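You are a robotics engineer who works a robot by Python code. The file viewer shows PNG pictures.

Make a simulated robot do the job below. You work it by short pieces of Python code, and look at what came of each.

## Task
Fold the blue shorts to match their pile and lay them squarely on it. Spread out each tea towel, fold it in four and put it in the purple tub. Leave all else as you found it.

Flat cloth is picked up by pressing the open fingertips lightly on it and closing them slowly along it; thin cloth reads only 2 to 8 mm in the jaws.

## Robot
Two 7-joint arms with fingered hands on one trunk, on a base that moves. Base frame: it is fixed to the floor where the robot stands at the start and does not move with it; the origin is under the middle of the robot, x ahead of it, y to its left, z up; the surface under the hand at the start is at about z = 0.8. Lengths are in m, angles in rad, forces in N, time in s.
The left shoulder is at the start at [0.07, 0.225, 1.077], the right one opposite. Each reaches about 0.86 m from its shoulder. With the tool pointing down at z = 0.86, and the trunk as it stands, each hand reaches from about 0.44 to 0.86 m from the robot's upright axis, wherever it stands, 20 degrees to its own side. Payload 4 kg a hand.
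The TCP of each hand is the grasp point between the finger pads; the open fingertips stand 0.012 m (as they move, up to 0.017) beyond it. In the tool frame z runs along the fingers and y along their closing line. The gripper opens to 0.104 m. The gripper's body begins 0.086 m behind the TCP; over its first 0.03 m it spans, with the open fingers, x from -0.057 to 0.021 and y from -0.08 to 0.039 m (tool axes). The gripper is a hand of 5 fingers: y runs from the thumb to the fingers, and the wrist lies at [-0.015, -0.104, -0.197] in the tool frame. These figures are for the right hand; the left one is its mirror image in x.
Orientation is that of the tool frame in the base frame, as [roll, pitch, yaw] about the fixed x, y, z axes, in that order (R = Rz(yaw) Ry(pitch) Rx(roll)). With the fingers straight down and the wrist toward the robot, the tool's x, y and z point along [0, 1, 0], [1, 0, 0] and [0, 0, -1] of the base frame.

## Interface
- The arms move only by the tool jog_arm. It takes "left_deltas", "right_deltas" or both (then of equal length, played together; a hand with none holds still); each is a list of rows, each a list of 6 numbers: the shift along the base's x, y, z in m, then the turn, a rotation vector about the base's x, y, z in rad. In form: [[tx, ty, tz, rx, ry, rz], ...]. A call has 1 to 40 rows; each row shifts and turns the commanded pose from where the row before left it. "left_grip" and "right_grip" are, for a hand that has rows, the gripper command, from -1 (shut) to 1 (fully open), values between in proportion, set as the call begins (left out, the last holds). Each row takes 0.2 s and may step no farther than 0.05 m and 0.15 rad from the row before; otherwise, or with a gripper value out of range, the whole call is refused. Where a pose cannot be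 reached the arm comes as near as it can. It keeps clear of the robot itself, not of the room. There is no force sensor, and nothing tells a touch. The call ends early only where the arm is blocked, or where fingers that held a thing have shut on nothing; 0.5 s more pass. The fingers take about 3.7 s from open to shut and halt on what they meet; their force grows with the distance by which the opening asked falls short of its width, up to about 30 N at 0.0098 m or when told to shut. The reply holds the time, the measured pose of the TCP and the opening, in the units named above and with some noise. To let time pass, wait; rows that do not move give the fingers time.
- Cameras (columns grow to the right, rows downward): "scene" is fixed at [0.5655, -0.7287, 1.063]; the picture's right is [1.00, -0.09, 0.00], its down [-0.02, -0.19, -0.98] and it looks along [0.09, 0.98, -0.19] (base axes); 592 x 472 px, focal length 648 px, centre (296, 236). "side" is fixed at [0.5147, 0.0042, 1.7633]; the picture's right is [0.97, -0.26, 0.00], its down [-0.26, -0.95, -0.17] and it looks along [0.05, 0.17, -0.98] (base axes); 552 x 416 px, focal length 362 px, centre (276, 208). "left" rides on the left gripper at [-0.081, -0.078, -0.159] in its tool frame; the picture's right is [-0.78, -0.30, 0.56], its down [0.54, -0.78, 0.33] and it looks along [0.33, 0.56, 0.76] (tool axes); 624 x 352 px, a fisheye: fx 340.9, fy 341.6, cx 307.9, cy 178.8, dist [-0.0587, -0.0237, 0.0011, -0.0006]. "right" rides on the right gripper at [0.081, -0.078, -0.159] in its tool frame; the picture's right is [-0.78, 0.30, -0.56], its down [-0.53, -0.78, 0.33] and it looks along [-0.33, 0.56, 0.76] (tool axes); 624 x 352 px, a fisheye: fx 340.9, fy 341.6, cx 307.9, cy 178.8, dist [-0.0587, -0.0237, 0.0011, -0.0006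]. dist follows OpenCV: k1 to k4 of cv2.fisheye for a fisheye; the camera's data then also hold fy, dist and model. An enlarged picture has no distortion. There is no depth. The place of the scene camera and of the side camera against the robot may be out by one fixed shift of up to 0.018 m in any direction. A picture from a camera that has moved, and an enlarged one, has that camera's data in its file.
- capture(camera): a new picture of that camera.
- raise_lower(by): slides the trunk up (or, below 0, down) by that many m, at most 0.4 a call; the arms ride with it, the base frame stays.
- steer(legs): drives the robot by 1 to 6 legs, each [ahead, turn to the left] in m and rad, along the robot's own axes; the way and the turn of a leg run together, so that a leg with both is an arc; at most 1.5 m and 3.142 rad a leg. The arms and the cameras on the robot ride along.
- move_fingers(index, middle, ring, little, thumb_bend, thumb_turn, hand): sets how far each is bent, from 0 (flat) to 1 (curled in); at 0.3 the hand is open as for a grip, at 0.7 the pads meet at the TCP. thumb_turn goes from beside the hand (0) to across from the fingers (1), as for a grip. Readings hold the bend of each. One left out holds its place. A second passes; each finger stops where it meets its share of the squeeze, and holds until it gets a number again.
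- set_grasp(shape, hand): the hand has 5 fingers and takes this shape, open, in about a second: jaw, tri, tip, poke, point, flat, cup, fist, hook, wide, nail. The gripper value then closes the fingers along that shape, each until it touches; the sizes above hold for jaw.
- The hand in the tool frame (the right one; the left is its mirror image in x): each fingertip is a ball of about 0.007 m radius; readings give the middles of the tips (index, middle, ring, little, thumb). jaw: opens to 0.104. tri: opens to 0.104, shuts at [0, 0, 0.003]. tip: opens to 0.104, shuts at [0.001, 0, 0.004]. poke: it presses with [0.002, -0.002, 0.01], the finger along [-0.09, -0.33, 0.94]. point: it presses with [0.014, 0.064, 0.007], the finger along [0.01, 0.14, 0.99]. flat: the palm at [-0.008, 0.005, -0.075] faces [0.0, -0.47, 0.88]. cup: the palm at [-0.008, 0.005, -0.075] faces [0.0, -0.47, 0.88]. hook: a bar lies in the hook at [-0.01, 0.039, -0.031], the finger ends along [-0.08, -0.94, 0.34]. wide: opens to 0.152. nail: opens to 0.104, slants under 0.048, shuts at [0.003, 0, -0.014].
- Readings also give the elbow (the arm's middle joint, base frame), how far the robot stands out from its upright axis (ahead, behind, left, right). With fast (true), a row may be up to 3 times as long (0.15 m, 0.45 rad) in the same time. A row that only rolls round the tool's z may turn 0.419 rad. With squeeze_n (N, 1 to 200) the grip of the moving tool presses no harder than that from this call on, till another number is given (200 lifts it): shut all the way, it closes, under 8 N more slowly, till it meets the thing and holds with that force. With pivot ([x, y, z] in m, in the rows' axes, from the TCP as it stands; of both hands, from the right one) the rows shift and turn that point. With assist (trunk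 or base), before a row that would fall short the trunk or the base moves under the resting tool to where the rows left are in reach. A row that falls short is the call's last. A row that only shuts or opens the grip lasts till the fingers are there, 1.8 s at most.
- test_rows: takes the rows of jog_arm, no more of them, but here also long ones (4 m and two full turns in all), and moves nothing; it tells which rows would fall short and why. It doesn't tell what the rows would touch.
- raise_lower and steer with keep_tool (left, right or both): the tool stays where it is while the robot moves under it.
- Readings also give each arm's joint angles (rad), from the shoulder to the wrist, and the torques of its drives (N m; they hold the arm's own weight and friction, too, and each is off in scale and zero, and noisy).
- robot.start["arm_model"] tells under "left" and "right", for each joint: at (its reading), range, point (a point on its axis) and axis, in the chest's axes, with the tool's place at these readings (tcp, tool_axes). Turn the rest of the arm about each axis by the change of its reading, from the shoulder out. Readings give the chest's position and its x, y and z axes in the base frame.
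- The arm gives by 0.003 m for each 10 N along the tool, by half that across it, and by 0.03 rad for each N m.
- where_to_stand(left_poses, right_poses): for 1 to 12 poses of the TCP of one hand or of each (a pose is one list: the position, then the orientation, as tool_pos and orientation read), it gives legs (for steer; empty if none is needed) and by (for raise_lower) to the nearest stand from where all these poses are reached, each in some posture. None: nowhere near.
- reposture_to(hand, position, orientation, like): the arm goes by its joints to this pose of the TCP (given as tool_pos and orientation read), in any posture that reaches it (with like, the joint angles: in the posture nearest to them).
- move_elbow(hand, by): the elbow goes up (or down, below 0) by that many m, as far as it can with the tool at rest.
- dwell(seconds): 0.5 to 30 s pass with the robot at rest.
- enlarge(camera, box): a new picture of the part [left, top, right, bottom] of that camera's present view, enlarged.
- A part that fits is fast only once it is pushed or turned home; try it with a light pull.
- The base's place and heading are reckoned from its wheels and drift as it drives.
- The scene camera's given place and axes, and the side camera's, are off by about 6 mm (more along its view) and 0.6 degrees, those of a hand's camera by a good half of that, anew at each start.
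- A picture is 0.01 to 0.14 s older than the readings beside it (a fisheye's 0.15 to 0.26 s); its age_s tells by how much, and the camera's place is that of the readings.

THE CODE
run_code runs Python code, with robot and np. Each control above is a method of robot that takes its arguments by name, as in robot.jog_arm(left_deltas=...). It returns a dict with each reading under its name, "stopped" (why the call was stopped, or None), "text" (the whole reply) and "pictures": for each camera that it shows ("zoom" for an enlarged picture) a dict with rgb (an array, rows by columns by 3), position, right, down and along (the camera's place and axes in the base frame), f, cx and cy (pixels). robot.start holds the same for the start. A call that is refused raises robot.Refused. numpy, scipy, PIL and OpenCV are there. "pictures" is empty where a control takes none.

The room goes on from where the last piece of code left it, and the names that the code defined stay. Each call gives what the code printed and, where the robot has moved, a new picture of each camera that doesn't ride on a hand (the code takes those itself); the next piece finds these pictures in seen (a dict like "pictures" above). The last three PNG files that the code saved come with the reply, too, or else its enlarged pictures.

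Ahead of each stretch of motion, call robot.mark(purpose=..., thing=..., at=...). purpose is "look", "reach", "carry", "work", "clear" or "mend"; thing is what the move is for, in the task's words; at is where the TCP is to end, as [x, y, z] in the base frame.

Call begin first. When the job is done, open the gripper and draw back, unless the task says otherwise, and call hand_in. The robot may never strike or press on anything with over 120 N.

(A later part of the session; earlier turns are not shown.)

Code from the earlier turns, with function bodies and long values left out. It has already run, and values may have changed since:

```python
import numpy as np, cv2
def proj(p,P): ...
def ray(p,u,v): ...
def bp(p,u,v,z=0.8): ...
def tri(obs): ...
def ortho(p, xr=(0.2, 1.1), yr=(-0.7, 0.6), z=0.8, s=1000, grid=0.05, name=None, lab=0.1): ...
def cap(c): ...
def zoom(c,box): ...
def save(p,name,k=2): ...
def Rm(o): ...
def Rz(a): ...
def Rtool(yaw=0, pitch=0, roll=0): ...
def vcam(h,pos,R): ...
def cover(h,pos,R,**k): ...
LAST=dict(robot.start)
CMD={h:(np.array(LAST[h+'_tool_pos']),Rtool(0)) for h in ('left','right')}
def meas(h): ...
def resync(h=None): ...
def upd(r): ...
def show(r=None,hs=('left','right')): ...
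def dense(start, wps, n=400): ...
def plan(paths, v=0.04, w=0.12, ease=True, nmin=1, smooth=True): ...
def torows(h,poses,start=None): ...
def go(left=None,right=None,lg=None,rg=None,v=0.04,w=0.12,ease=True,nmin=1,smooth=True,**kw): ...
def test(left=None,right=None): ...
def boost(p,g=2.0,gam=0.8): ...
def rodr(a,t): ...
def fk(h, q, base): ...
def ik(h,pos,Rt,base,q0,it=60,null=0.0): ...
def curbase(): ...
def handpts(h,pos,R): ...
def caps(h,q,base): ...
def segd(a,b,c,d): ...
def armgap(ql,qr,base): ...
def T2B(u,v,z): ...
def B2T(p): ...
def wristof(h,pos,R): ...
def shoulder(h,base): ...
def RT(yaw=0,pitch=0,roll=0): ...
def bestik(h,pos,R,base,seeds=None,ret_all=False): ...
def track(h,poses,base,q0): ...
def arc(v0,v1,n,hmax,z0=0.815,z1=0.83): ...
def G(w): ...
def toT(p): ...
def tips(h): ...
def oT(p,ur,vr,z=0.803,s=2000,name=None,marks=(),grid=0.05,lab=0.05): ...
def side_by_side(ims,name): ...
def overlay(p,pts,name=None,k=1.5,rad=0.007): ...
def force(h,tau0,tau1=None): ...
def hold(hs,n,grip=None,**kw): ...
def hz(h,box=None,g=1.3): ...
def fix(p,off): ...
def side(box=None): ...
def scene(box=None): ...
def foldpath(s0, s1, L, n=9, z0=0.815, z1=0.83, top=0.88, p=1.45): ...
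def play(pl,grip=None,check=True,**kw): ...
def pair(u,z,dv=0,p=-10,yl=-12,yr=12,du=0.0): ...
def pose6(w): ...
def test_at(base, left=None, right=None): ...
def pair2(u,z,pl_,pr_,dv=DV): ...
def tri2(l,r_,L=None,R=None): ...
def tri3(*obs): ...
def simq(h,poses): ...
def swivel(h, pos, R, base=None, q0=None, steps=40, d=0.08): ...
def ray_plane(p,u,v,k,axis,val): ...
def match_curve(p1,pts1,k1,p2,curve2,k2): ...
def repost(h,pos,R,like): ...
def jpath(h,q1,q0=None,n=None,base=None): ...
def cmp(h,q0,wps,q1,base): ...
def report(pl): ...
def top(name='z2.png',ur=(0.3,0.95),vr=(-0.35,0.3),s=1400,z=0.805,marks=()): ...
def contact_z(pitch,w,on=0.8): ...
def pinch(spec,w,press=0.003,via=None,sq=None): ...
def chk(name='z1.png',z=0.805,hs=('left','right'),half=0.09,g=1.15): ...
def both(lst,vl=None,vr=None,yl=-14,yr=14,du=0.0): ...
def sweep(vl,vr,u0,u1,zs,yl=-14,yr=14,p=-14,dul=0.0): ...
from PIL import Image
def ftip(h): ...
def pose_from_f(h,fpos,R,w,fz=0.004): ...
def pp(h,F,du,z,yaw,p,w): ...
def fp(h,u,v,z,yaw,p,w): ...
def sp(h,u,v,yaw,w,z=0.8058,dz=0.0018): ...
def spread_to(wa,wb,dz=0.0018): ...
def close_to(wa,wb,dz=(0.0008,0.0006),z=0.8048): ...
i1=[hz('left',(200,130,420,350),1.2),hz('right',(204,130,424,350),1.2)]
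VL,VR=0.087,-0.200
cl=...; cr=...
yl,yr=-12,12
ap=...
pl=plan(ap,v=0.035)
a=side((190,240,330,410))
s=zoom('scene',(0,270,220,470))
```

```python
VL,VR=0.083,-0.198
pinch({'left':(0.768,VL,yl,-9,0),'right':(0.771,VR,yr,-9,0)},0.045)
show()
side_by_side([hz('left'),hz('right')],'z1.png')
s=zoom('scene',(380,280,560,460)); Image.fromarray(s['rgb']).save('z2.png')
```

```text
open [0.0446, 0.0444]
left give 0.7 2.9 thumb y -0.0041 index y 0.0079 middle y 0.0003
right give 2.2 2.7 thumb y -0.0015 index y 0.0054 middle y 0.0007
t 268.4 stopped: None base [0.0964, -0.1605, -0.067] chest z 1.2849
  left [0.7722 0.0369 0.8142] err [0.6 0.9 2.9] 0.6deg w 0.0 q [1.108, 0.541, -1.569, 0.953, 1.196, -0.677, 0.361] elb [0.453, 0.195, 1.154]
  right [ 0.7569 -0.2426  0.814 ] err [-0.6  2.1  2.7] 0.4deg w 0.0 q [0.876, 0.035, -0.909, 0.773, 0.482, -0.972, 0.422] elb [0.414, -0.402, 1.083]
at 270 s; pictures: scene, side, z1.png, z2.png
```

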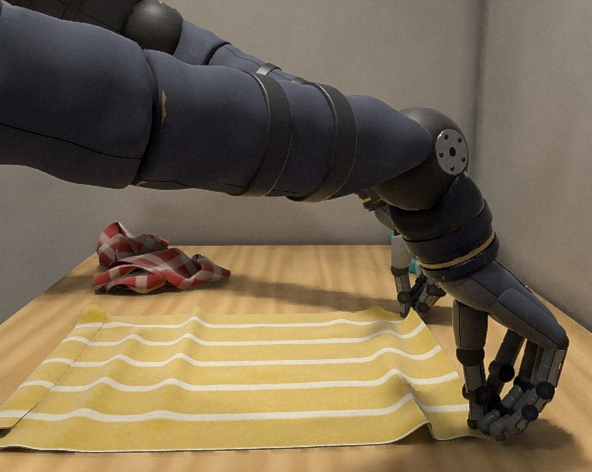

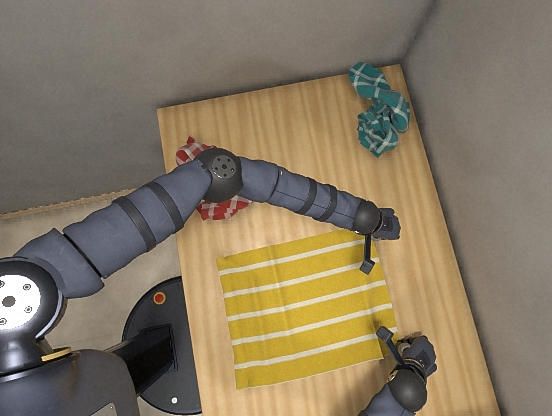

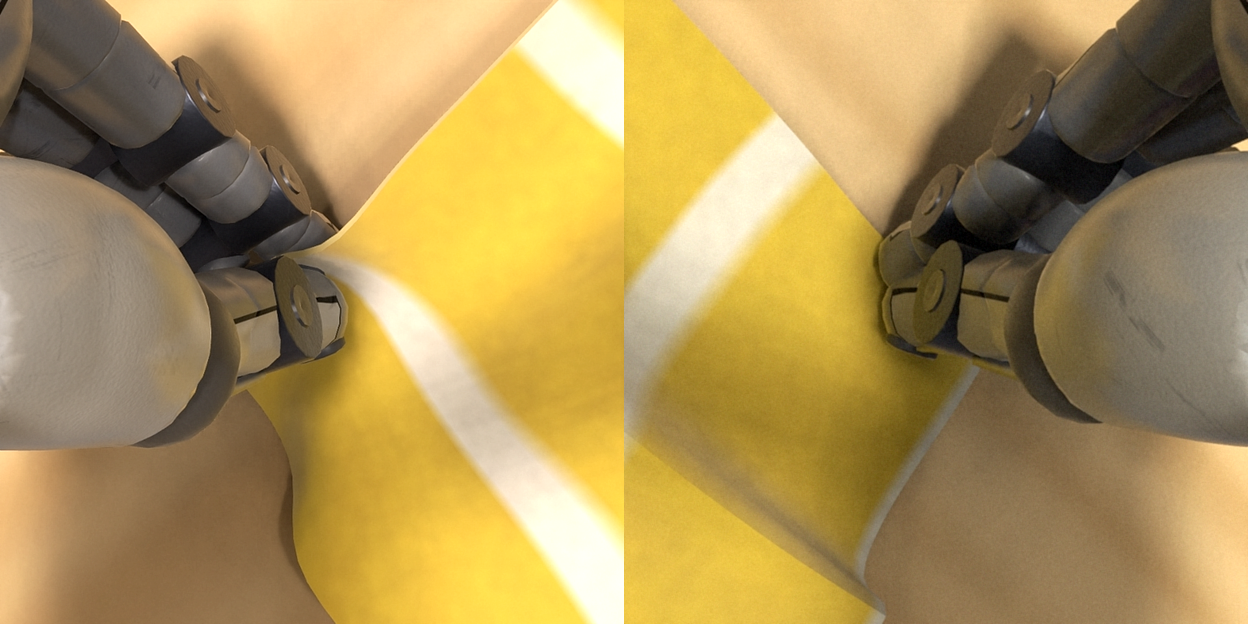

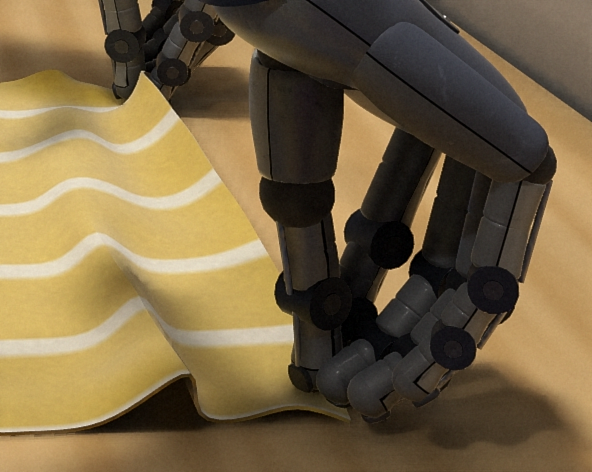

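```python
cr=B2T(CMD['right'][0]); print(cr, np.round([B2T(t) for t in tips('right')],4).tolist())
robot.mark(purpose='mend',thing='yellow tea towel',at=[float(x) for x in T2B(0.772,VR,0.812)])
go(right=[(T2B(0.779,VR,0.8105),RT(yr,0)),(T2B(0.788,VR,0.8105),RT(yr,1))],v=0.008,w=0.08)
go(right=[(T2B(0.787,VR,0.826),RT(yr,0)),(T2B(0.774,VR,0.832),RT(yr,-2))],rg=G(0.04),v=0.012,nmin=5)
show()
chk('z1.png',half=0.07)
s=zoom('scene',(380,280,560,460)); Image.fromarray(s['rgb']).save('z2.png')
```

```text
[ 0.771      -0.198       0.81129504] [[0.7739, -0.1909, 0.8083], [0.7724, -0.2054, 0.8101], [0.7762, -0.2238, 0.8132], [0.7827, -0.2371, 0.8251], [0.7684, -0.1973, 0.81]]
t 274.1 stopped: None base [0.0964, -0.1605, -0.067] chest z 1.2848
  left [0.7724 0.0368 0.8141] err [0.8 0.8 2.8] 0.5deg w 0.0 q [1.108, 0.541, -1.569, 0.955, 1.196, -0.677, 0.361] elb [0.453, 0.195, 1.154]
  right [ 0.7605 -0.2436  0.8323] err [0.  1.3 0.3] 0.3deg w 0.0412 q [0.813, 0.113, -0.906, 0.974, 0.386, -0.951, 0.513] elb [0.398, -0.427, 1.067]
at 274 s; pictures: scene, side, z1.png, z2.png
```

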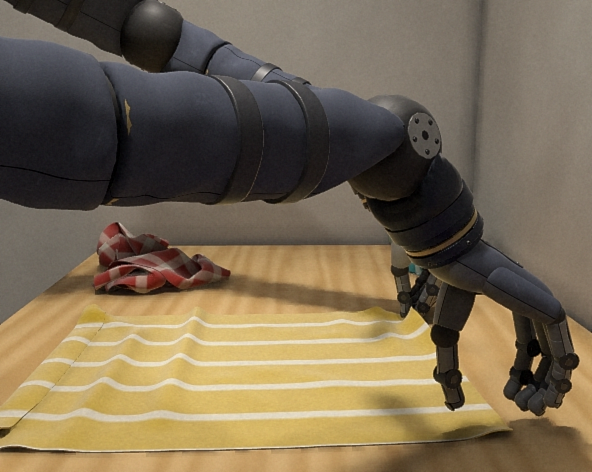

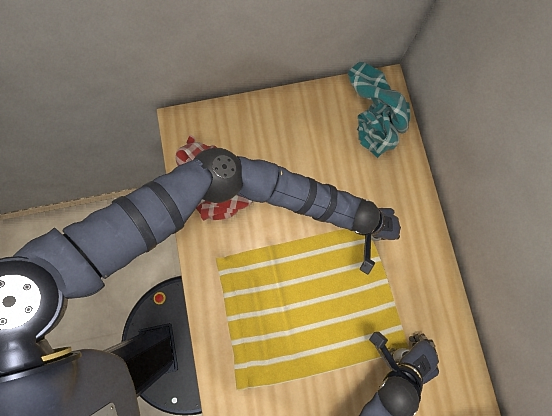

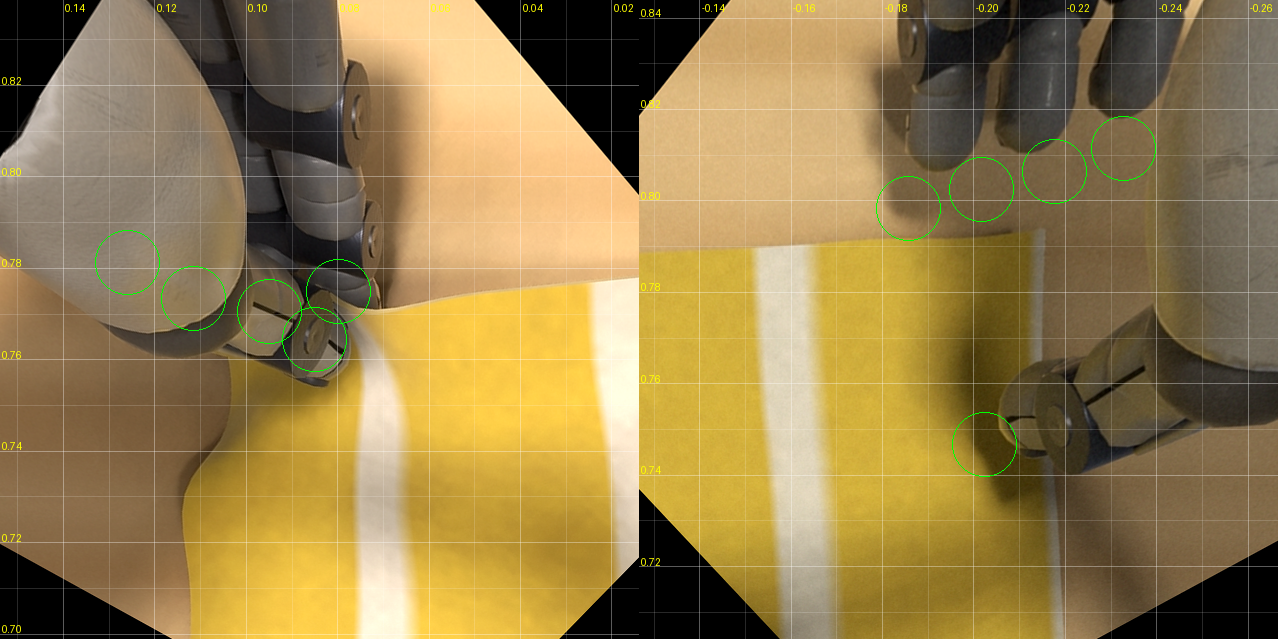

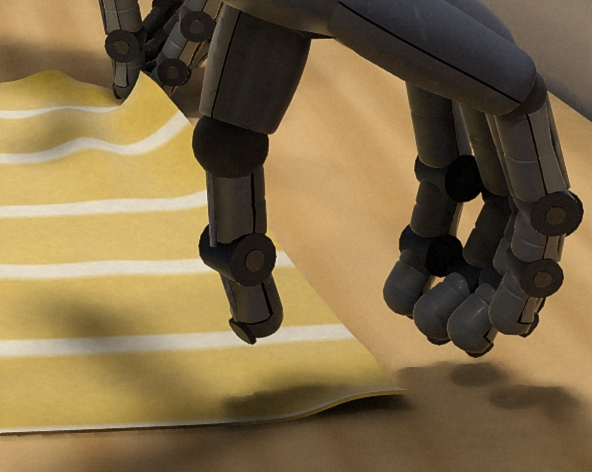

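```python
VR=-0.191
R=RT(yr,-1)
go(right=[(T2B(0.779,VR,0.822),R),(T2B(0.779,VR,0.8097),R)],v=0.012)
print(np.round([B2T(t) for t in tips('right')],4).tolist())
play({'right':[(T2B(0.779,VR,0.8095),R)]},{'right':-1},check=False)
t=np.array(LAST['right_fingertips']); print(t.round(4).tolist()); show()
side_by_side([hz('left'),hz('right')],'z1.png')
s=zoom('scene',(380,280,560,460)); Image.fromarray(s['rgb']).save('z2.png')
```

```text
[[0.8029, -0.1785, 0.8091], [0.8084, -0.1947, 0.8103], [0.8124, -0.2105, 0.8127], [0.817, -0.2257, 0.8237], [0.7522, -0.1955, 0.8106]]
[[0.0084, 0.0012, 0.0043], [-0.0109, 0.0037, 0.0055], [-0.0277, 0.0003, 0.0005], [-0.0425, 0.0018, -0.0125], [0.0002, -0.0118, 0.0042]]
t 277.8 stopped: None base [0.0964, -0.1605, -0.067] chest z 1.2848
  left [0.7722 0.0369 0.8142] err [0.6 0.9 2.9] 0.6deg w 0.0 q [1.108, 0.541, -1.569, 0.953, 1.196, -0.675, 0.361] elb [0.453, 0.195, 1.154]
  right [ 0.7673 -0.2365  0.8143] err [1.4 1.7 4.8] 0.4deg w 0.0 q [0.819, 0.065, -0.911, 0.864, 0.361, -0.864, 0.51] elb [0.401, -0.411, 1.068]
at 278 s; pictures: scene, side, z1.png, z2.png
```

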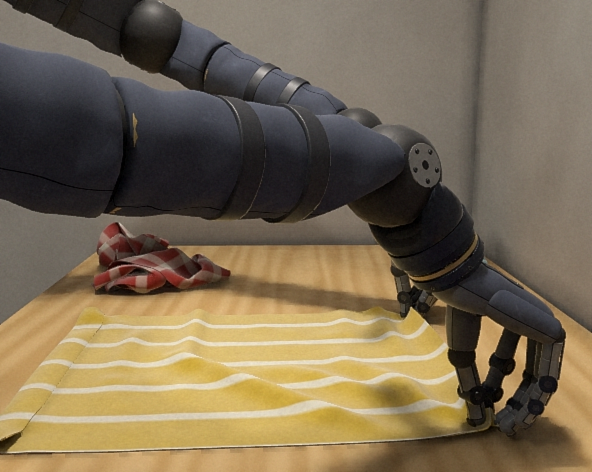

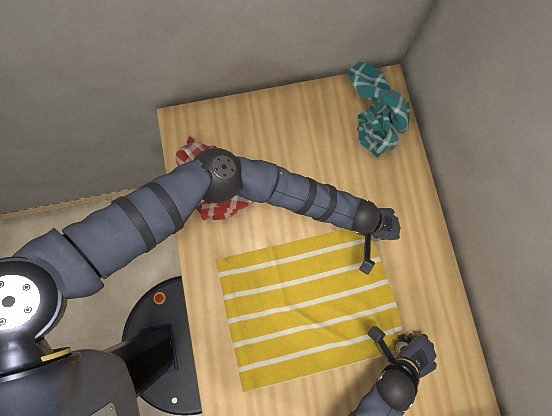

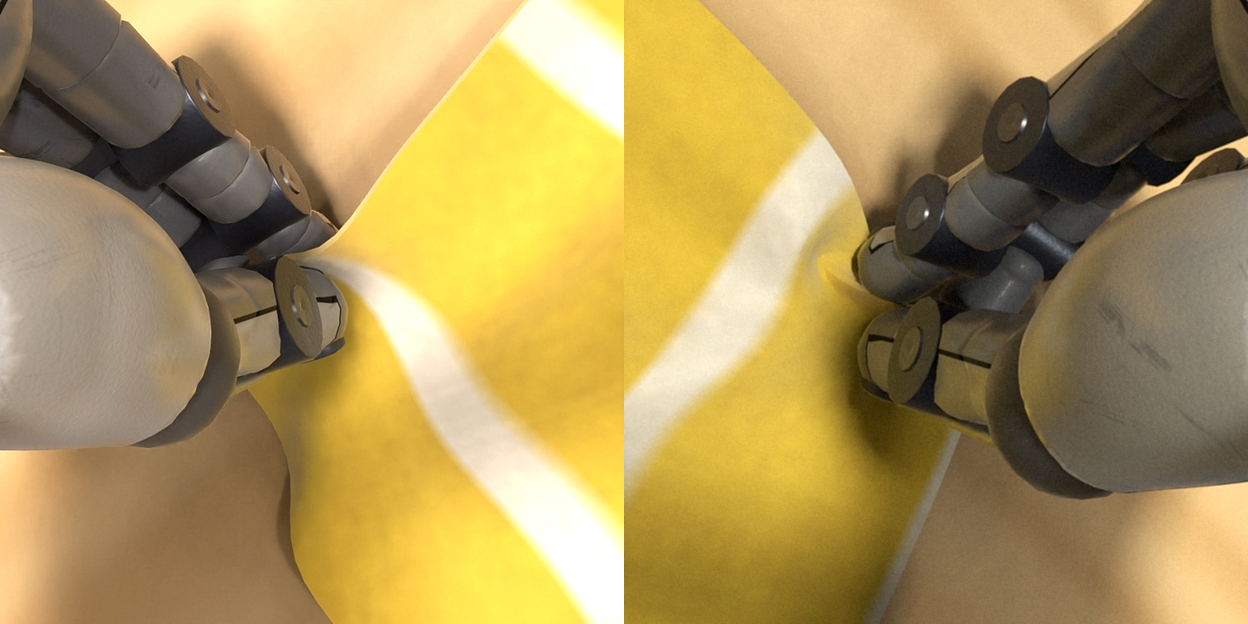

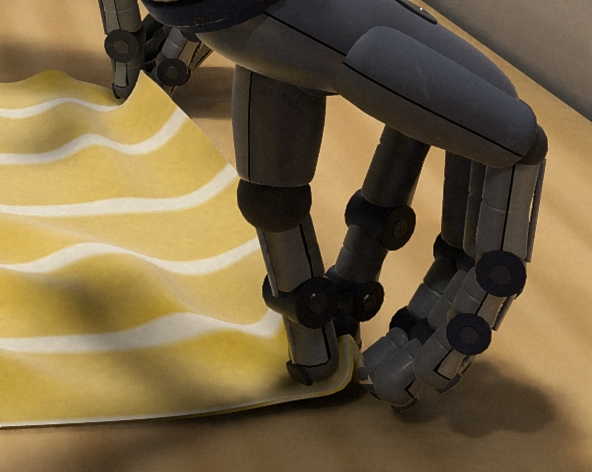

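```python
VL,VR=0.086,-0.196
up={'left':[(T2B(u,VL,z),RT(yl,p)) for u,z,p in [(0.772,0.90,-5),(0.78,1.10,10),(0.80,1.335,28)]],'right':[(T2B(u,VR,z-0.006),RT(yr,p)) for u,z,p in [(0.776,0.90,-2),(0.78,1.10,10),(0.80,1.335,28)]]}
pl=plan(up,v=0.04); report(pl)
robot.mark(purpose='work',thing='yellow tea towel',at=[float(x) for x in up['left'][-1][0]])
play(pl); show()
s=zoom('scene',(340,220,592,470)); Image.fromarray(s['rgb']).save('z2.png')
side_by_side([overlay(boost(cap('left'),1.1,1.0),[],k=1.0),overlay(boost(cap('right'),1.1,1.0),[],k=1.0)],'z1.png')
```

```text
left 15 rows; ikerr 0.0003 elbow end [0.4  0.31 1.33] minz 1.16 max v 0.32 wrist minz 1.04 q end [ 1.75  0.87 -1.28  1.55  1.13 -0.99  0.56] margin [1.22 0.97 0.99 0.89 1.7  1.01 2.37] max step 0.12
right 15 rows; ikerr 0.0003 elbow end [ 0.5  -0.43  1.23] minz 1.07 max v -0.39 wrist minz 1.03 q end [ 1.37  0.18 -0.67  1.49  0.45 -1.46  0.54] margin [1.6  0.49 1.66 0.89 2.42 0.54 2.42] max step 0.12
span [0.277 0.282] gap 0.089
t 281.9 stopped: None base [0.0964, -0.1605, -0.067] chest z 1.2852
  left [0.8039 0.0382 1.3343] err [ 0.1  1.2 -0.7] 0.0deg w 0.0 q [1.731, 0.88, -1.26, 1.562, 1.119, -1.002, 0.562] elb [0.417, 0.287, 1.327]
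  right [ 0.7864 -0.2434  1.3287] err [-0.1  1.1 -0.3] 0.2deg w 0.0 q [1.37, 0.192, -0.686, 1.504, 0.452, -1.463, 0.557] elb [0.471, -0.461, 1.236]
at 283 s; pictures: scene, side, z2.png, z1.png
```

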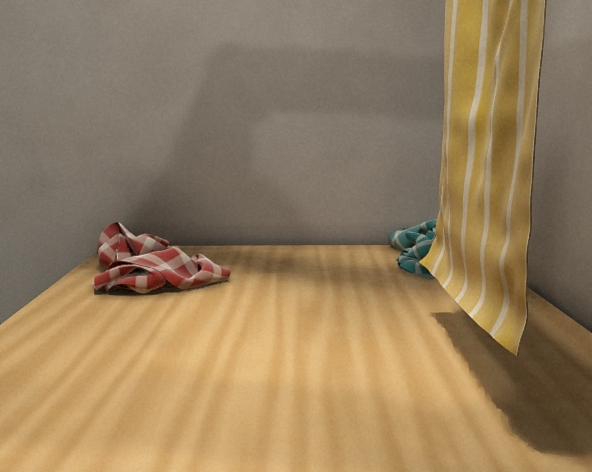

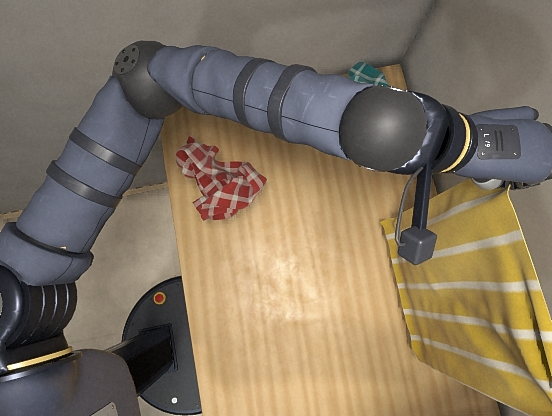

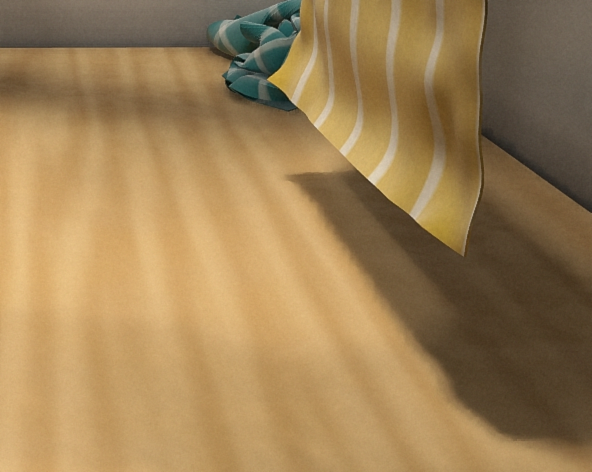

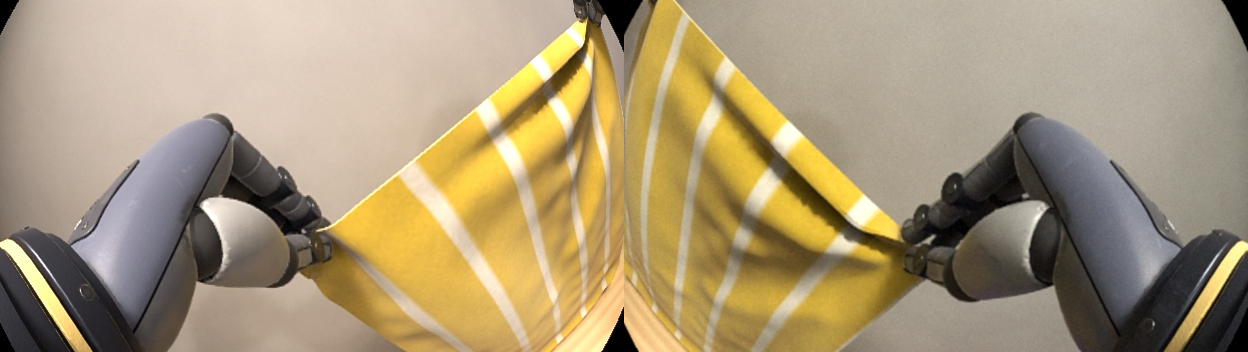

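```python
sc=scene((400,230,560,380)); sd=side((360,200,460,380))
side_by_side([overlay(sc,[],k=1.0),overlay(sd,[],k=1.0)],'z1.png')
print(sc['rgb'].shape,sd['rgb'].shape)
```

```text
(472, 592, 3) (416, 552, 3)
at 283 s; pictures: z1.png
```

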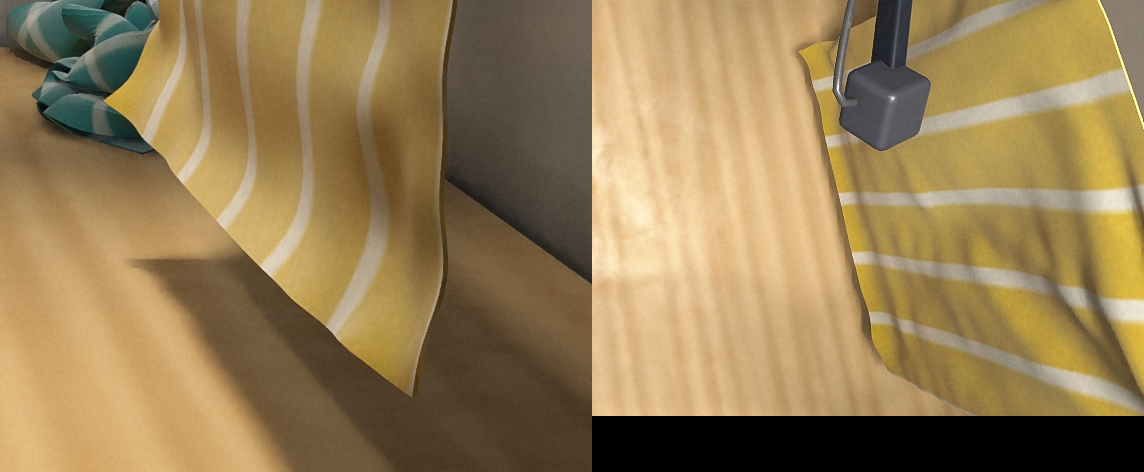

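```python
print('left bottom',tri3((sc,105,100,1),(sd,798-592,50,1)))
print('right bottom',tri3((sc,413,396,1),(sd,886-592,369,1)))
print('mid stripe',tri3((sc,218,222,1),(sd,840-592,201,1)))
print('right side bulge',ray_plane(sc,445,240,1,1,-0.22))
VL,VR=0.066,-0.216
def both2(lst,vl=None,vr=None,yl=-12,yr=12,dzr=0.0,dur=0.0):
    vl=VL if vl is None else vl; vr=VR if vr is None else vr
    return {'left':[(T2B(u,vl,z),RT(yl,p)) for u,z,p in lst],'right':[(T2B(u+dur,vr,z+dzr),RT(yr,p)) for u,z,p in lst]}
lay=[(0.845,1.30,30),(0.80,1.262,27),(0.70,1.175,21),(0.56,1.02,12),(0.43,0.885,2),(0.345,0.828,-4)]
fo=[(0.37,0.87,-6),(0.45,0.95,-6),(0.56,1.0,-8),(0.68,0.945,-11),(0.765,0.84,-14)]
report(plan(both2(lay))); report(plan(both2(lay+fo)))
```

```text
left bottom (array([0.781, 0.109, 0.871]), array([0.0034, 0.0034]))
right bottom (array([ 0.786, -0.224,  0.874]), array([0.0037, 0.0037]))
mid stripe (array([ 0.784, -0.055,  0.868]), array([0.0027, 0.0027]))
right side bulge [ 0.79625537 -0.22        0.91388805]
left 20 rows; ikerr 0.0 elbow end [0.24 0.37 1.18] minz 1.18 max v 0.38 wrist minz 1.03 q end [ 0.58  1.23 -1.87  2.41 -0.31 -1.09  1.61] margin [1.25 1.18 0.7  0.05 1.77 0.91 1.39] max step 0.14
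right 20 rows; ikerr 0.0 elbow end [ 0.2  -0.55  1.  ] minz 1.0 max v -0.43 wrist minz 1.03 q end [ 0.07  0.61 -1.32  2.31 -0.32 -1.49  1.16] margin [1.22 0.6  1.25 0.15 2.41 0.36 1.84] max step 0.14
span [0.282 0.282] gap 0.095
left 34 rows; ikerr 0.0102 elbow end [0.46 0.21 1.19] minz 1.18 max v 0.38 wrist minz 1.04 q end [ 1.26  0.5  -1.76  0.97  1.36 -0.75  0.4 ] margin [1.25 0.9  0.64 0.   1.5  0.89 1.4 ] max step 0.24
right 34 rows; ikerr 0.0001 elbow end [ 0.44 -0.38  1.09] minz 1.0 max v -0.38 wrist minz 1.04 q end [ 0.89  0.06 -0.82  0.83  0.51 -1.14  0.34] margin [1.24 0.46 1.26 0.08 2.35 0.13 1.85] max step 0.23
span [0.282 0.282] gap 0.082
at 283 s; pictures: none, as the robot has not moved
```

```python
lay1=[(0.86,1.305,30),(0.885,1.28,30)]
lay2=[(0.85,1.266,29),(0.80,1.254,27),(0.745,1.228,24),(0.66,1.16,19)]
p1=plan(both2(lay1,dzr=-0.007),v=0.02); report(p1)
robot.mark(purpose='work',thing='yellow tea towel',at=[float(x) for x in T2B(0.335,VL,0.83)])
play(p1)
p2=plan(both2(lay2,dzr=-0.007),v=0.025); report(p2)
play(p2); show()
s=zoom('scene',(340,220,592,470)); Image.fromarray(s['rgb']).save('z2.png')
```

```text
left 7 rows; ikerr 0.0002 elbow end [0.44 0.26 1.31] minz 1.31 max v 0.31 wrist minz 1.4 q end [ 1.63  0.69 -1.3   1.26  1.04 -0.79  0.5 ] margin [1.24 1.09 1.26 0.98 1.76 1.02 2.44] max step 0.05
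right 7 rows; ikerr 0.0002 elbow end [ 0.5  -0.43  1.22] minz 1.22 max v -0.43 wrist minz 1.39 q end [ 1.32  0.18 -0.7   1.21  0.43 -1.13  0.44] margin [1.6  0.58 1.87 1.03 2.41 0.58 2.46] max step 0.06
span [0.282 0.282] gap 0.128
left 12 rows; ikerr 0.0002 elbow end [0.32 0.37 1.27] minz 1.27 max v 0.37 wrist minz 1.31 q end [ 1.46  1.17 -1.35  2.18  0.84 -1.05  0.98] margin [1.35 1.12 1.21 0.33 1.85 0.96 2.02] max step 0.11
right 12 rows; ikerr 0.0003 elbow end [ 0.43 -0.49  1.11] minz 1.11 max v -0.43 wrist minz 1.31 q end [ 0.92  0.39 -0.75  2.12  0.37 -1.67  0.76] margin [1.68 0.59 1.81 0.39 2.44 0.34 2.24] max step 0.11
span [0.282 0.282] gap 0.12
t 288.4 stopped: None base [0.0964, -0.1605, -0.067] chest z 1.2814
  left [0.6624 0.0275 1.1588] err [-0.4  1.9 -1.2] 0.5deg w 0.0 q [1.499, 1.182, -1.388, 2.185, 0.853, -1.025, 0.979] elb [0.343, 0.347, 1.275]
  right [ 0.6455 -0.2544  1.1524] err [-0.1  1.5 -0.6] 0.2deg w 0.0 q [0.935, 0.396, -0.764, 2.121, 0.382, -1.667, 0.775] elb [0.402, -0.521, 1.109]
at 289 s; pictures: scene, side, z2.png
```

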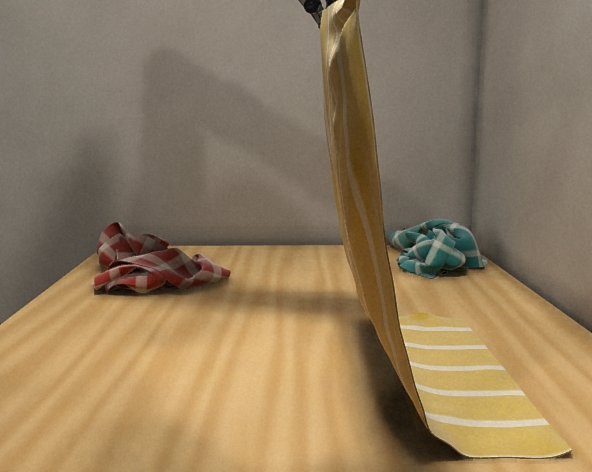

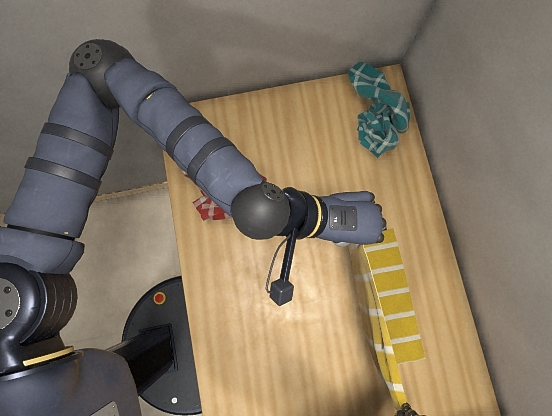

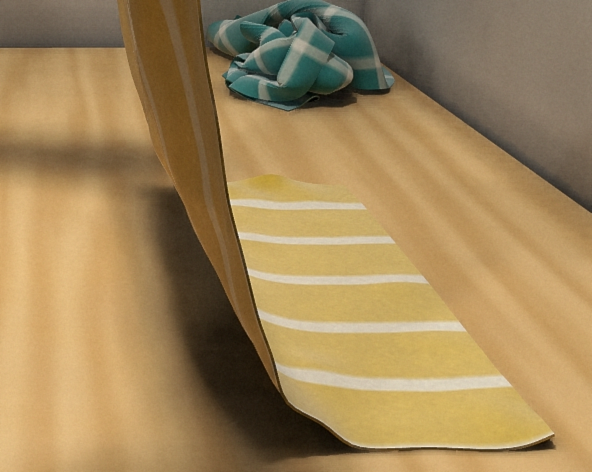

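```python
lay3=[(0.54,1.02,10),(0.42,0.885,0),(0.36,0.836,-5),(0.33,0.822,-6)]
p3=plan(both2(lay3,dzr=-0.002,dur=0.004),v=0.03); report(p3)
play(p3); show()
top('z1.png',ur=(0.25,0.85),vr=(-0.32,0.2),s=1500)
side_by_side([hz('left',(200,130,420,350),1.1),hz('right',(204,130,424,350),1.1)],'z2.png')
```

```text
left 17 rows; ikerr 0.0 elbow end [0.25 0.37 1.17] minz 1.17 max v 0.39 wrist minz 1.03 q end [ 0.62  1.22 -1.93  2.42 -0.3  -1.12  1.63] margin [1.48 1.24 0.63 0.01 2.03 0.89 1.38] max step 0.09
right 17 rows; ikerr 0.0003 elbow end [ 0.2  -0.55  1.  ] minz 1.0 max v -0.5 wrist minz 1.03 q end [ 0.09  0.61 -1.35  2.31 -0.29 -1.51  1.18] margin [1.24 0.81 1.21 0.12 2.49 0.3  1.82] max step 0.06
span [0.282 0.282] gap 0.093
t 293.3 stopped: None base [0.0964, -0.1605, -0.067] chest z 1.2845
  left [0.3337 0.0482 0.8212] err [ 0.3  2.5 -0.8] 0.2deg w 0.0 q [0.576, 1.232, -1.89, 2.403, -0.3, -1.093, 1.62] elb [0.265, 0.3601, 1.174]
  right [ 0.32   -0.2339  0.8205] err [-0.2  2.1  0.5] 0.3deg w 0.0 q [0.075, 0.604, -1.344, 2.293, -0.295, -1.504, 1.182] elb [0.167, -0.562, 1.003]
at 293 s; pictures: scene, side, z1.png, z2.png
```

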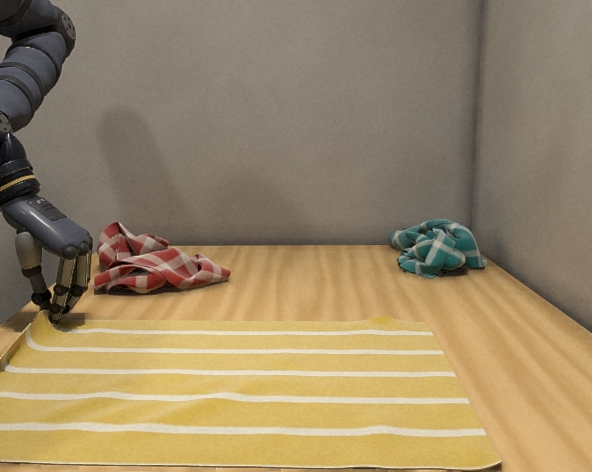

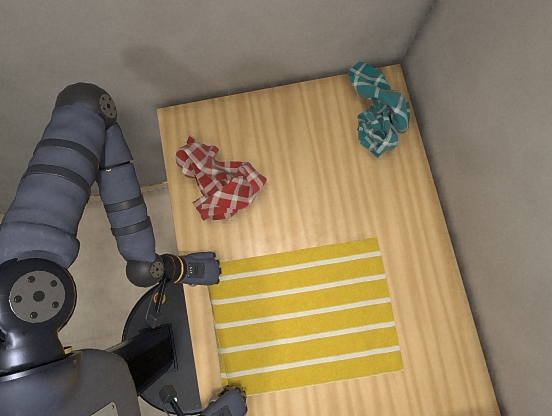

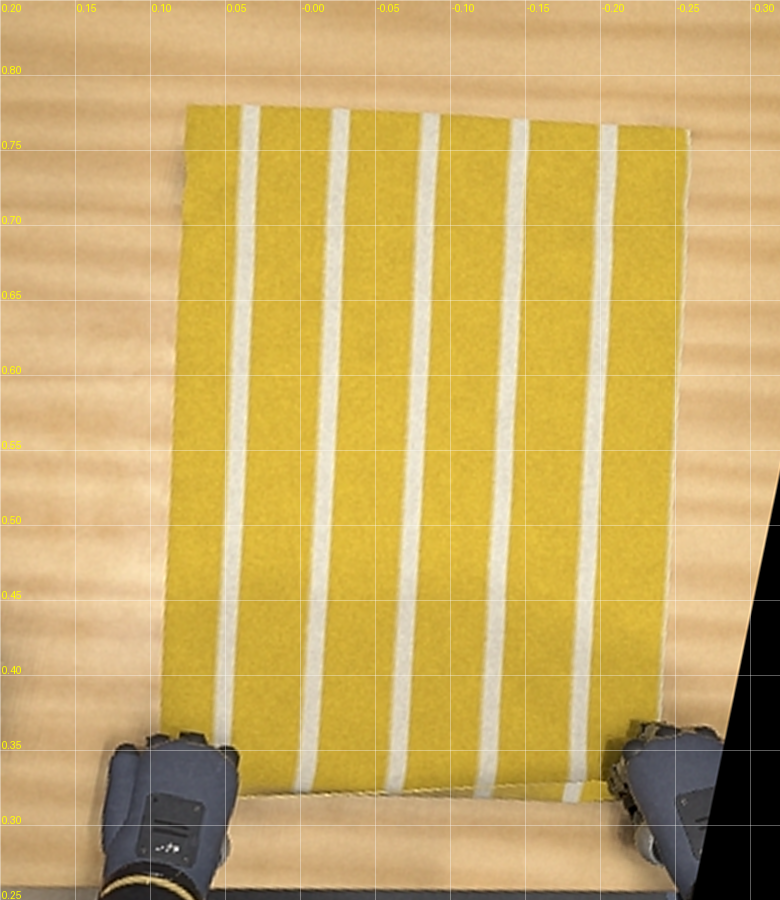

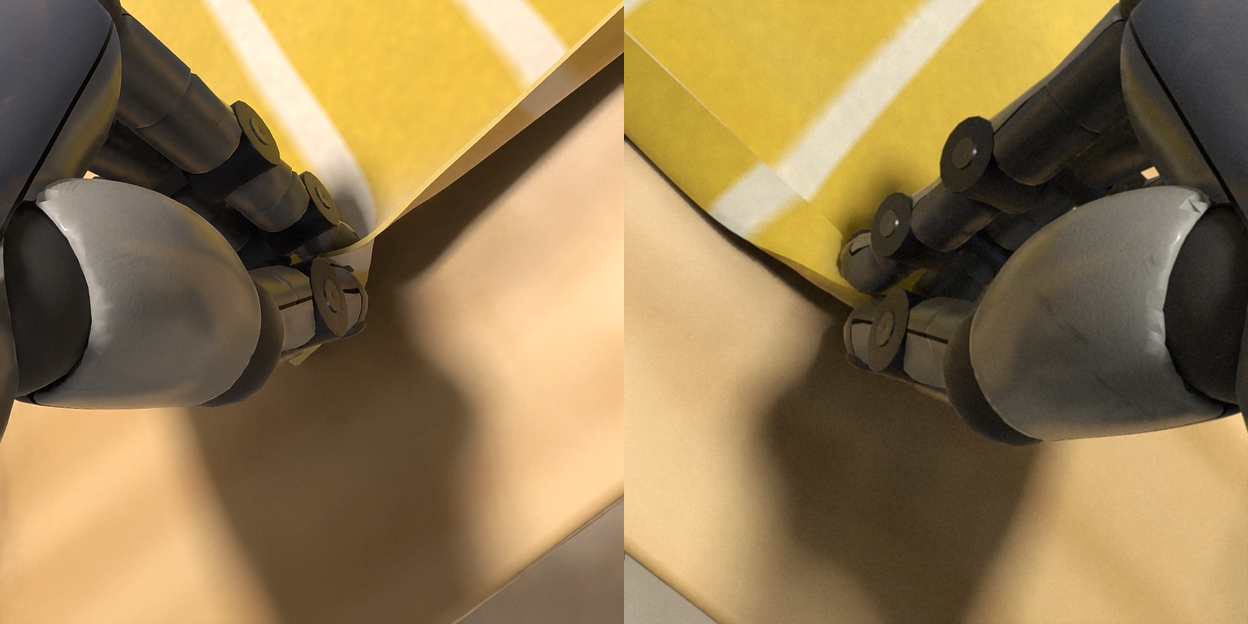

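```python
def foldarc(endL,endR,prof,yl=-12,yr=12,rot=0.0):
    # prof: (fraction of the way, height of TCP, pitch)
    out={}
    for h,e,y in (('left',endL,yl),('right',endR,yr)):
        s=B2T(CMD[h][0]); out[h]=[(T2B(s[0]+f*(e[0]-s[0]),s[1]+f*(e[1]-s[1]),z),RT(y+rot*f,p)) for f,z,p in prof]
    return out
prof=[(0.10,0.86,-9),(0.28,0.915,-13),(0.52,0.965,-15),(0.76,0.93,-17),(0.93,0.865,-19),(0.985,0.838,-20)]
f1=foldarc((0.760,0.048),(0.733,-0.235),prof,rot=-3)
pl=plan(f1,v=0.03); report(pl)
args={h+'_deltas':torows(h,pl[h]) for h in pl}; print(robot.test_rows(**args)['text'][:300])
```

```text
left 19 rows; ikerr 0.0001 elbow end [0.46 0.19 1.17] minz 1.17 max v 0.38 wrist minz 1.04 q end [ 1.17  0.43 -1.54  0.89  1.29 -0.95  0.26] margin [1.69 0.83 0.7  0.04 1.57 0.81 1.44] max step 0.19
right 19 rows; ikerr 0.0 elbow end [ 0.43 -0.41  1.08] minz 1.0 max v -0.41 wrist minz 1.04 q end [ 0.85  0.14 -0.86  0.98  0.56 -1.29  0.43] margin [1.26 0.54 1.25 0.16 2.31 0.15 1.85] max step 0.17
span [0.282 0.284] gap 0.077
every row is in reach
left fingertips at the last pose, as now bent (base frame): [[0.759, -0.001, 0.83], [0.758, 0.014, 0.834], [0.762, 0.031, 0.837], [0.774, 0.043, 0.848], [0.751, 0.006, 0.836]]
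right fingertips at the last pose, as now bent (base frame): [[0.71, -0.268, 0.834], [0.715, -0.289, 0
at 293 s; pictures: scene, side
```

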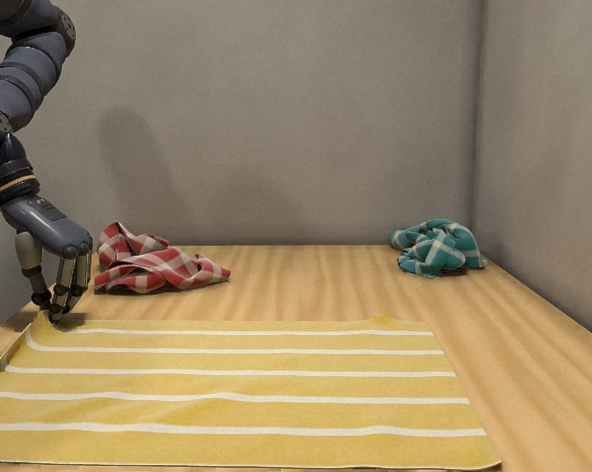

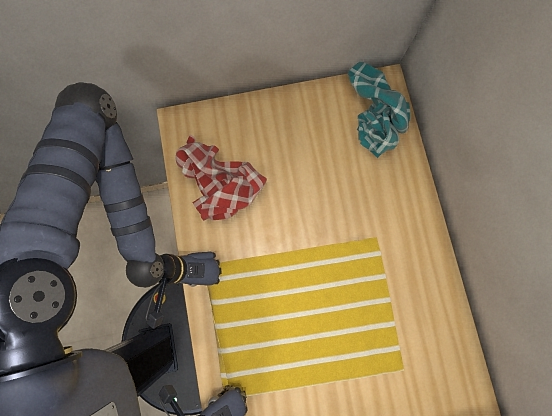

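```python
robot.mark(purpose='work',thing='yellow tea towel',at=[float(x) for x in f1['left'][-1][0]])
play(pl); show()
top('z1.png',ur=(0.45,0.85),vr=(-0.32,0.15),s=2000)
chk('z2.png',half=0.07,z=0.803)
s=zoom('scene',(200,290,560,472)); Image.fromarray(s['rgb']).resize((1184,944)).save('z3.png')
```

```text
t 298.3 stopped: None base [0.0964, -0.1605, -0.067] chest z 1.2841
  left [0.7559 0.0035 0.8379] err [ 0.8  1.3 -0.1] 0.3deg w 0.0 q [1.166, 0.436, -1.529, 0.892, 1.276, -0.949, 0.267] elb [0.471, 0.162, 1.164]
  right [ 0.7111 -0.2773  0.8377] err [-0.2  1.4 -0.3] 0.3deg w 0.0 q [0.846, 0.136, -0.846, 0.986, 0.543, -1.293, 0.431] elb [0.405, -0.436, 1.076]
at 298 s; pictures: scene, side, z1.png, z2.png, z3.png
```

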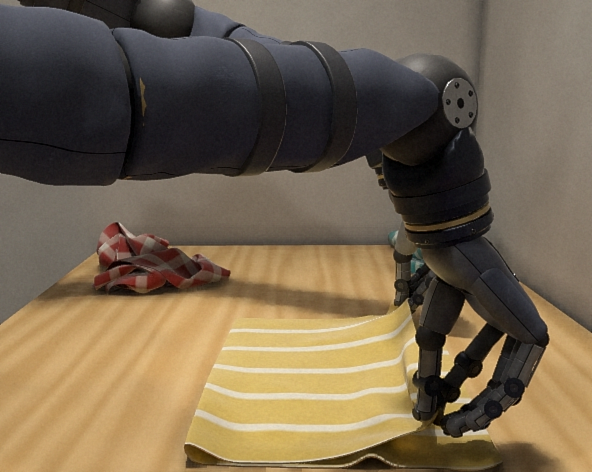

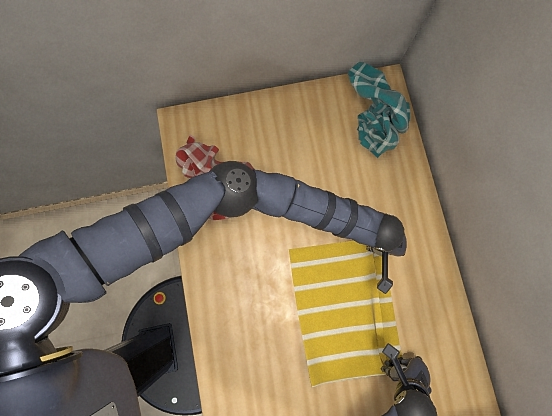

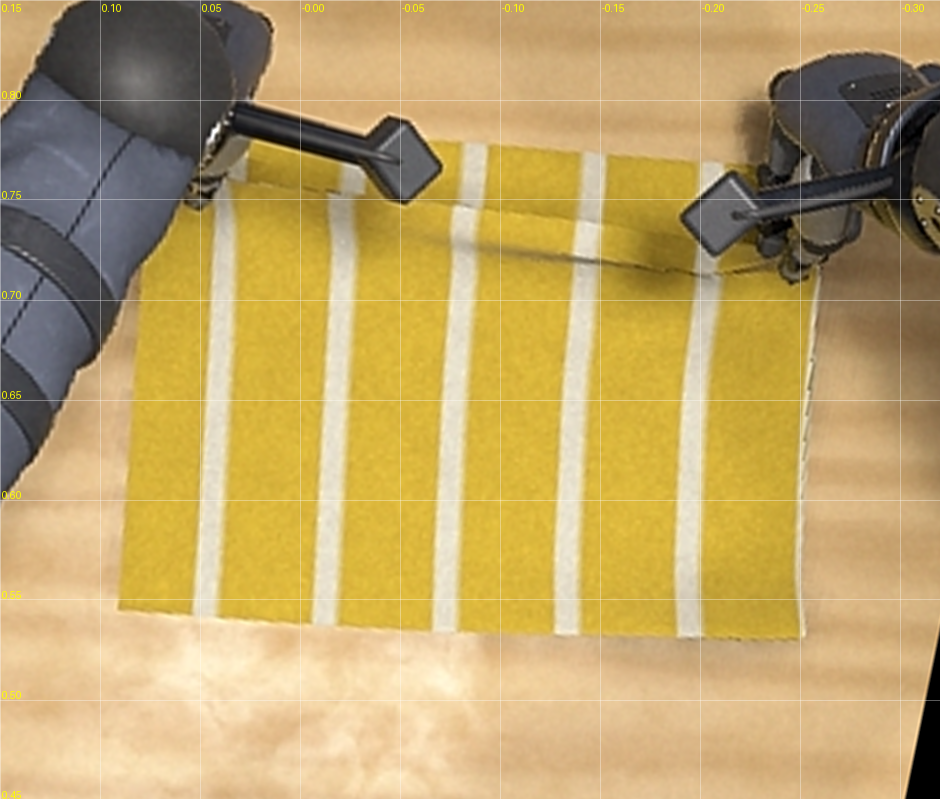

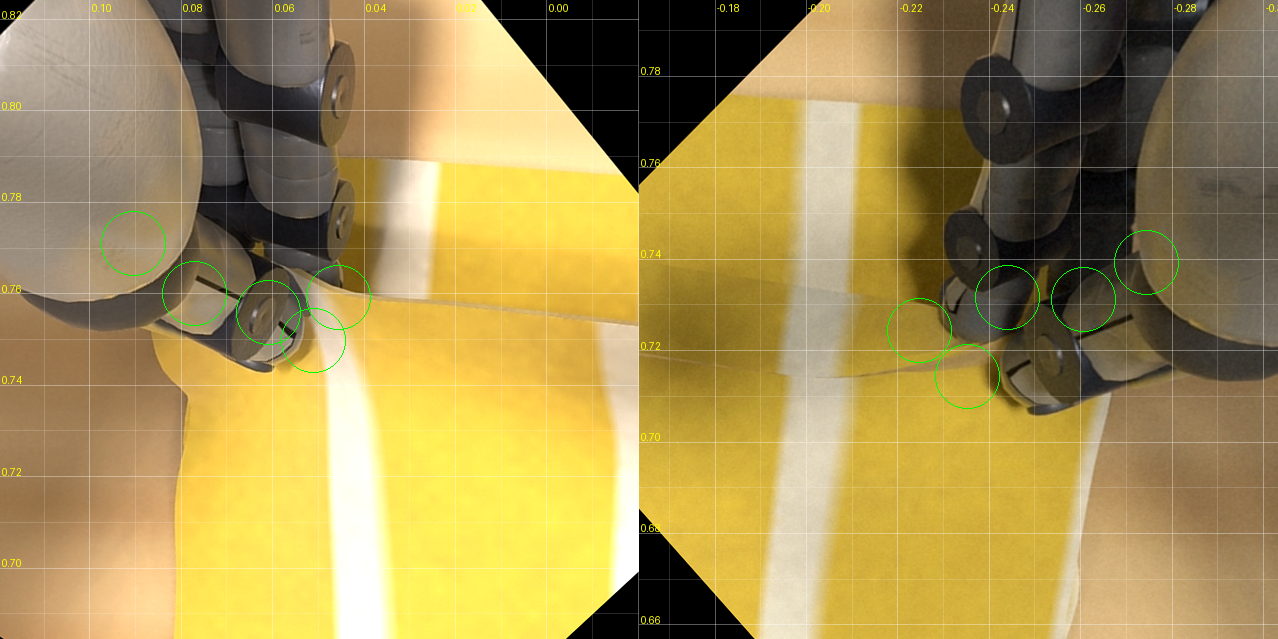

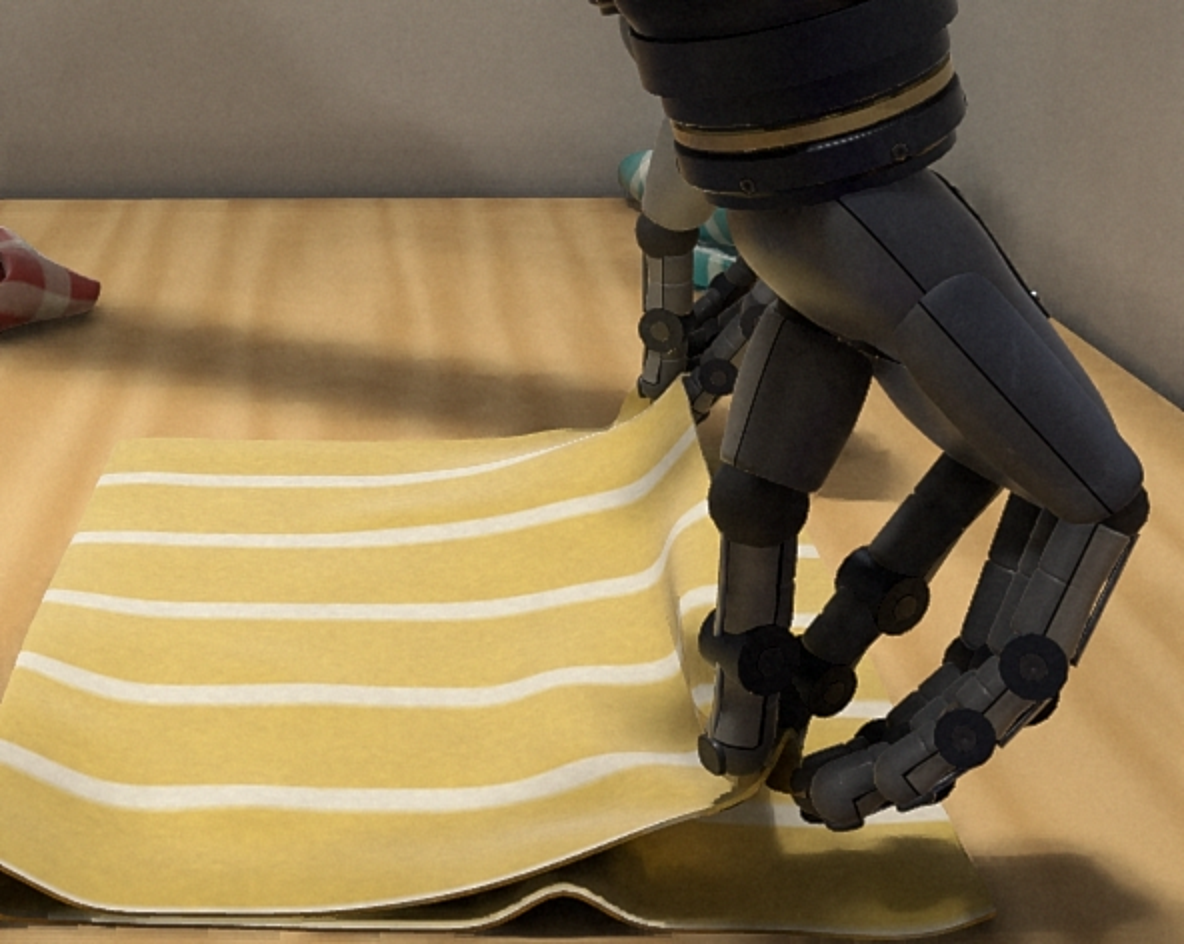

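```python
RLf,RRf=RT(-15,-21),RT(9,-21)
go(left=[(T2B(0.763,0.046,0.824),RLf)],right=[(T2B(0.738,-0.236,0.824),RRf)],v=0.01)
robot.mark(purpose='clear',thing='yellow tea towel',at=[float(x) for x in T2B(0.765,0.046,0.87)])
go(left=[(T2B(0.765,0.046,0.831),RLf)],right=[(T2B(0.742,-0.236,0.831),RRf)],lg=G(0.05),rg=G(0.05),nmin=8,ease=False)
side_by_side([hz('left',(200,130,420,350),1.1),hz('right',(204,130,424,350),1.1)],'z2.png')
go(left=[(T2B(0.76,0.046,0.872),RT(-15,-16))],right=[(T2B(0.738,-0.236,0.872),RT(9,-16))],v=0.02)
show()
top('z1.png',ur=(0.45,0.85),vr=(-0.32,0.15),s=2000)
s=zoom('scene',(170,290,530,472)); Image.fromarray(s['rgb']).resize((1184,944)).save('z3.png')
```

```text
t 302.7 stopped: None base [0.0964, -0.1605, -0.067] chest z 1.2849
  left [0.761  0.0012 0.8724] err [-0.4  1.7  0.4] 0.2deg w 0.0494 q [1.218, 0.511, -1.553, 1.04, 1.246, -0.934, 0.356] elb [0.469, 0.185, 1.182]
  right [ 0.7217 -0.2791  0.872 ] err [-0.5  1.5  0. ] 0.3deg w 0.0502 q [0.862, 0.178, -0.85, 1.098, 0.538, -1.318, 0.471] elb [0.406, -0.45, 1.082]
at 303 s; pictures: scene, side, z2.png, z1.png, z3.png
```

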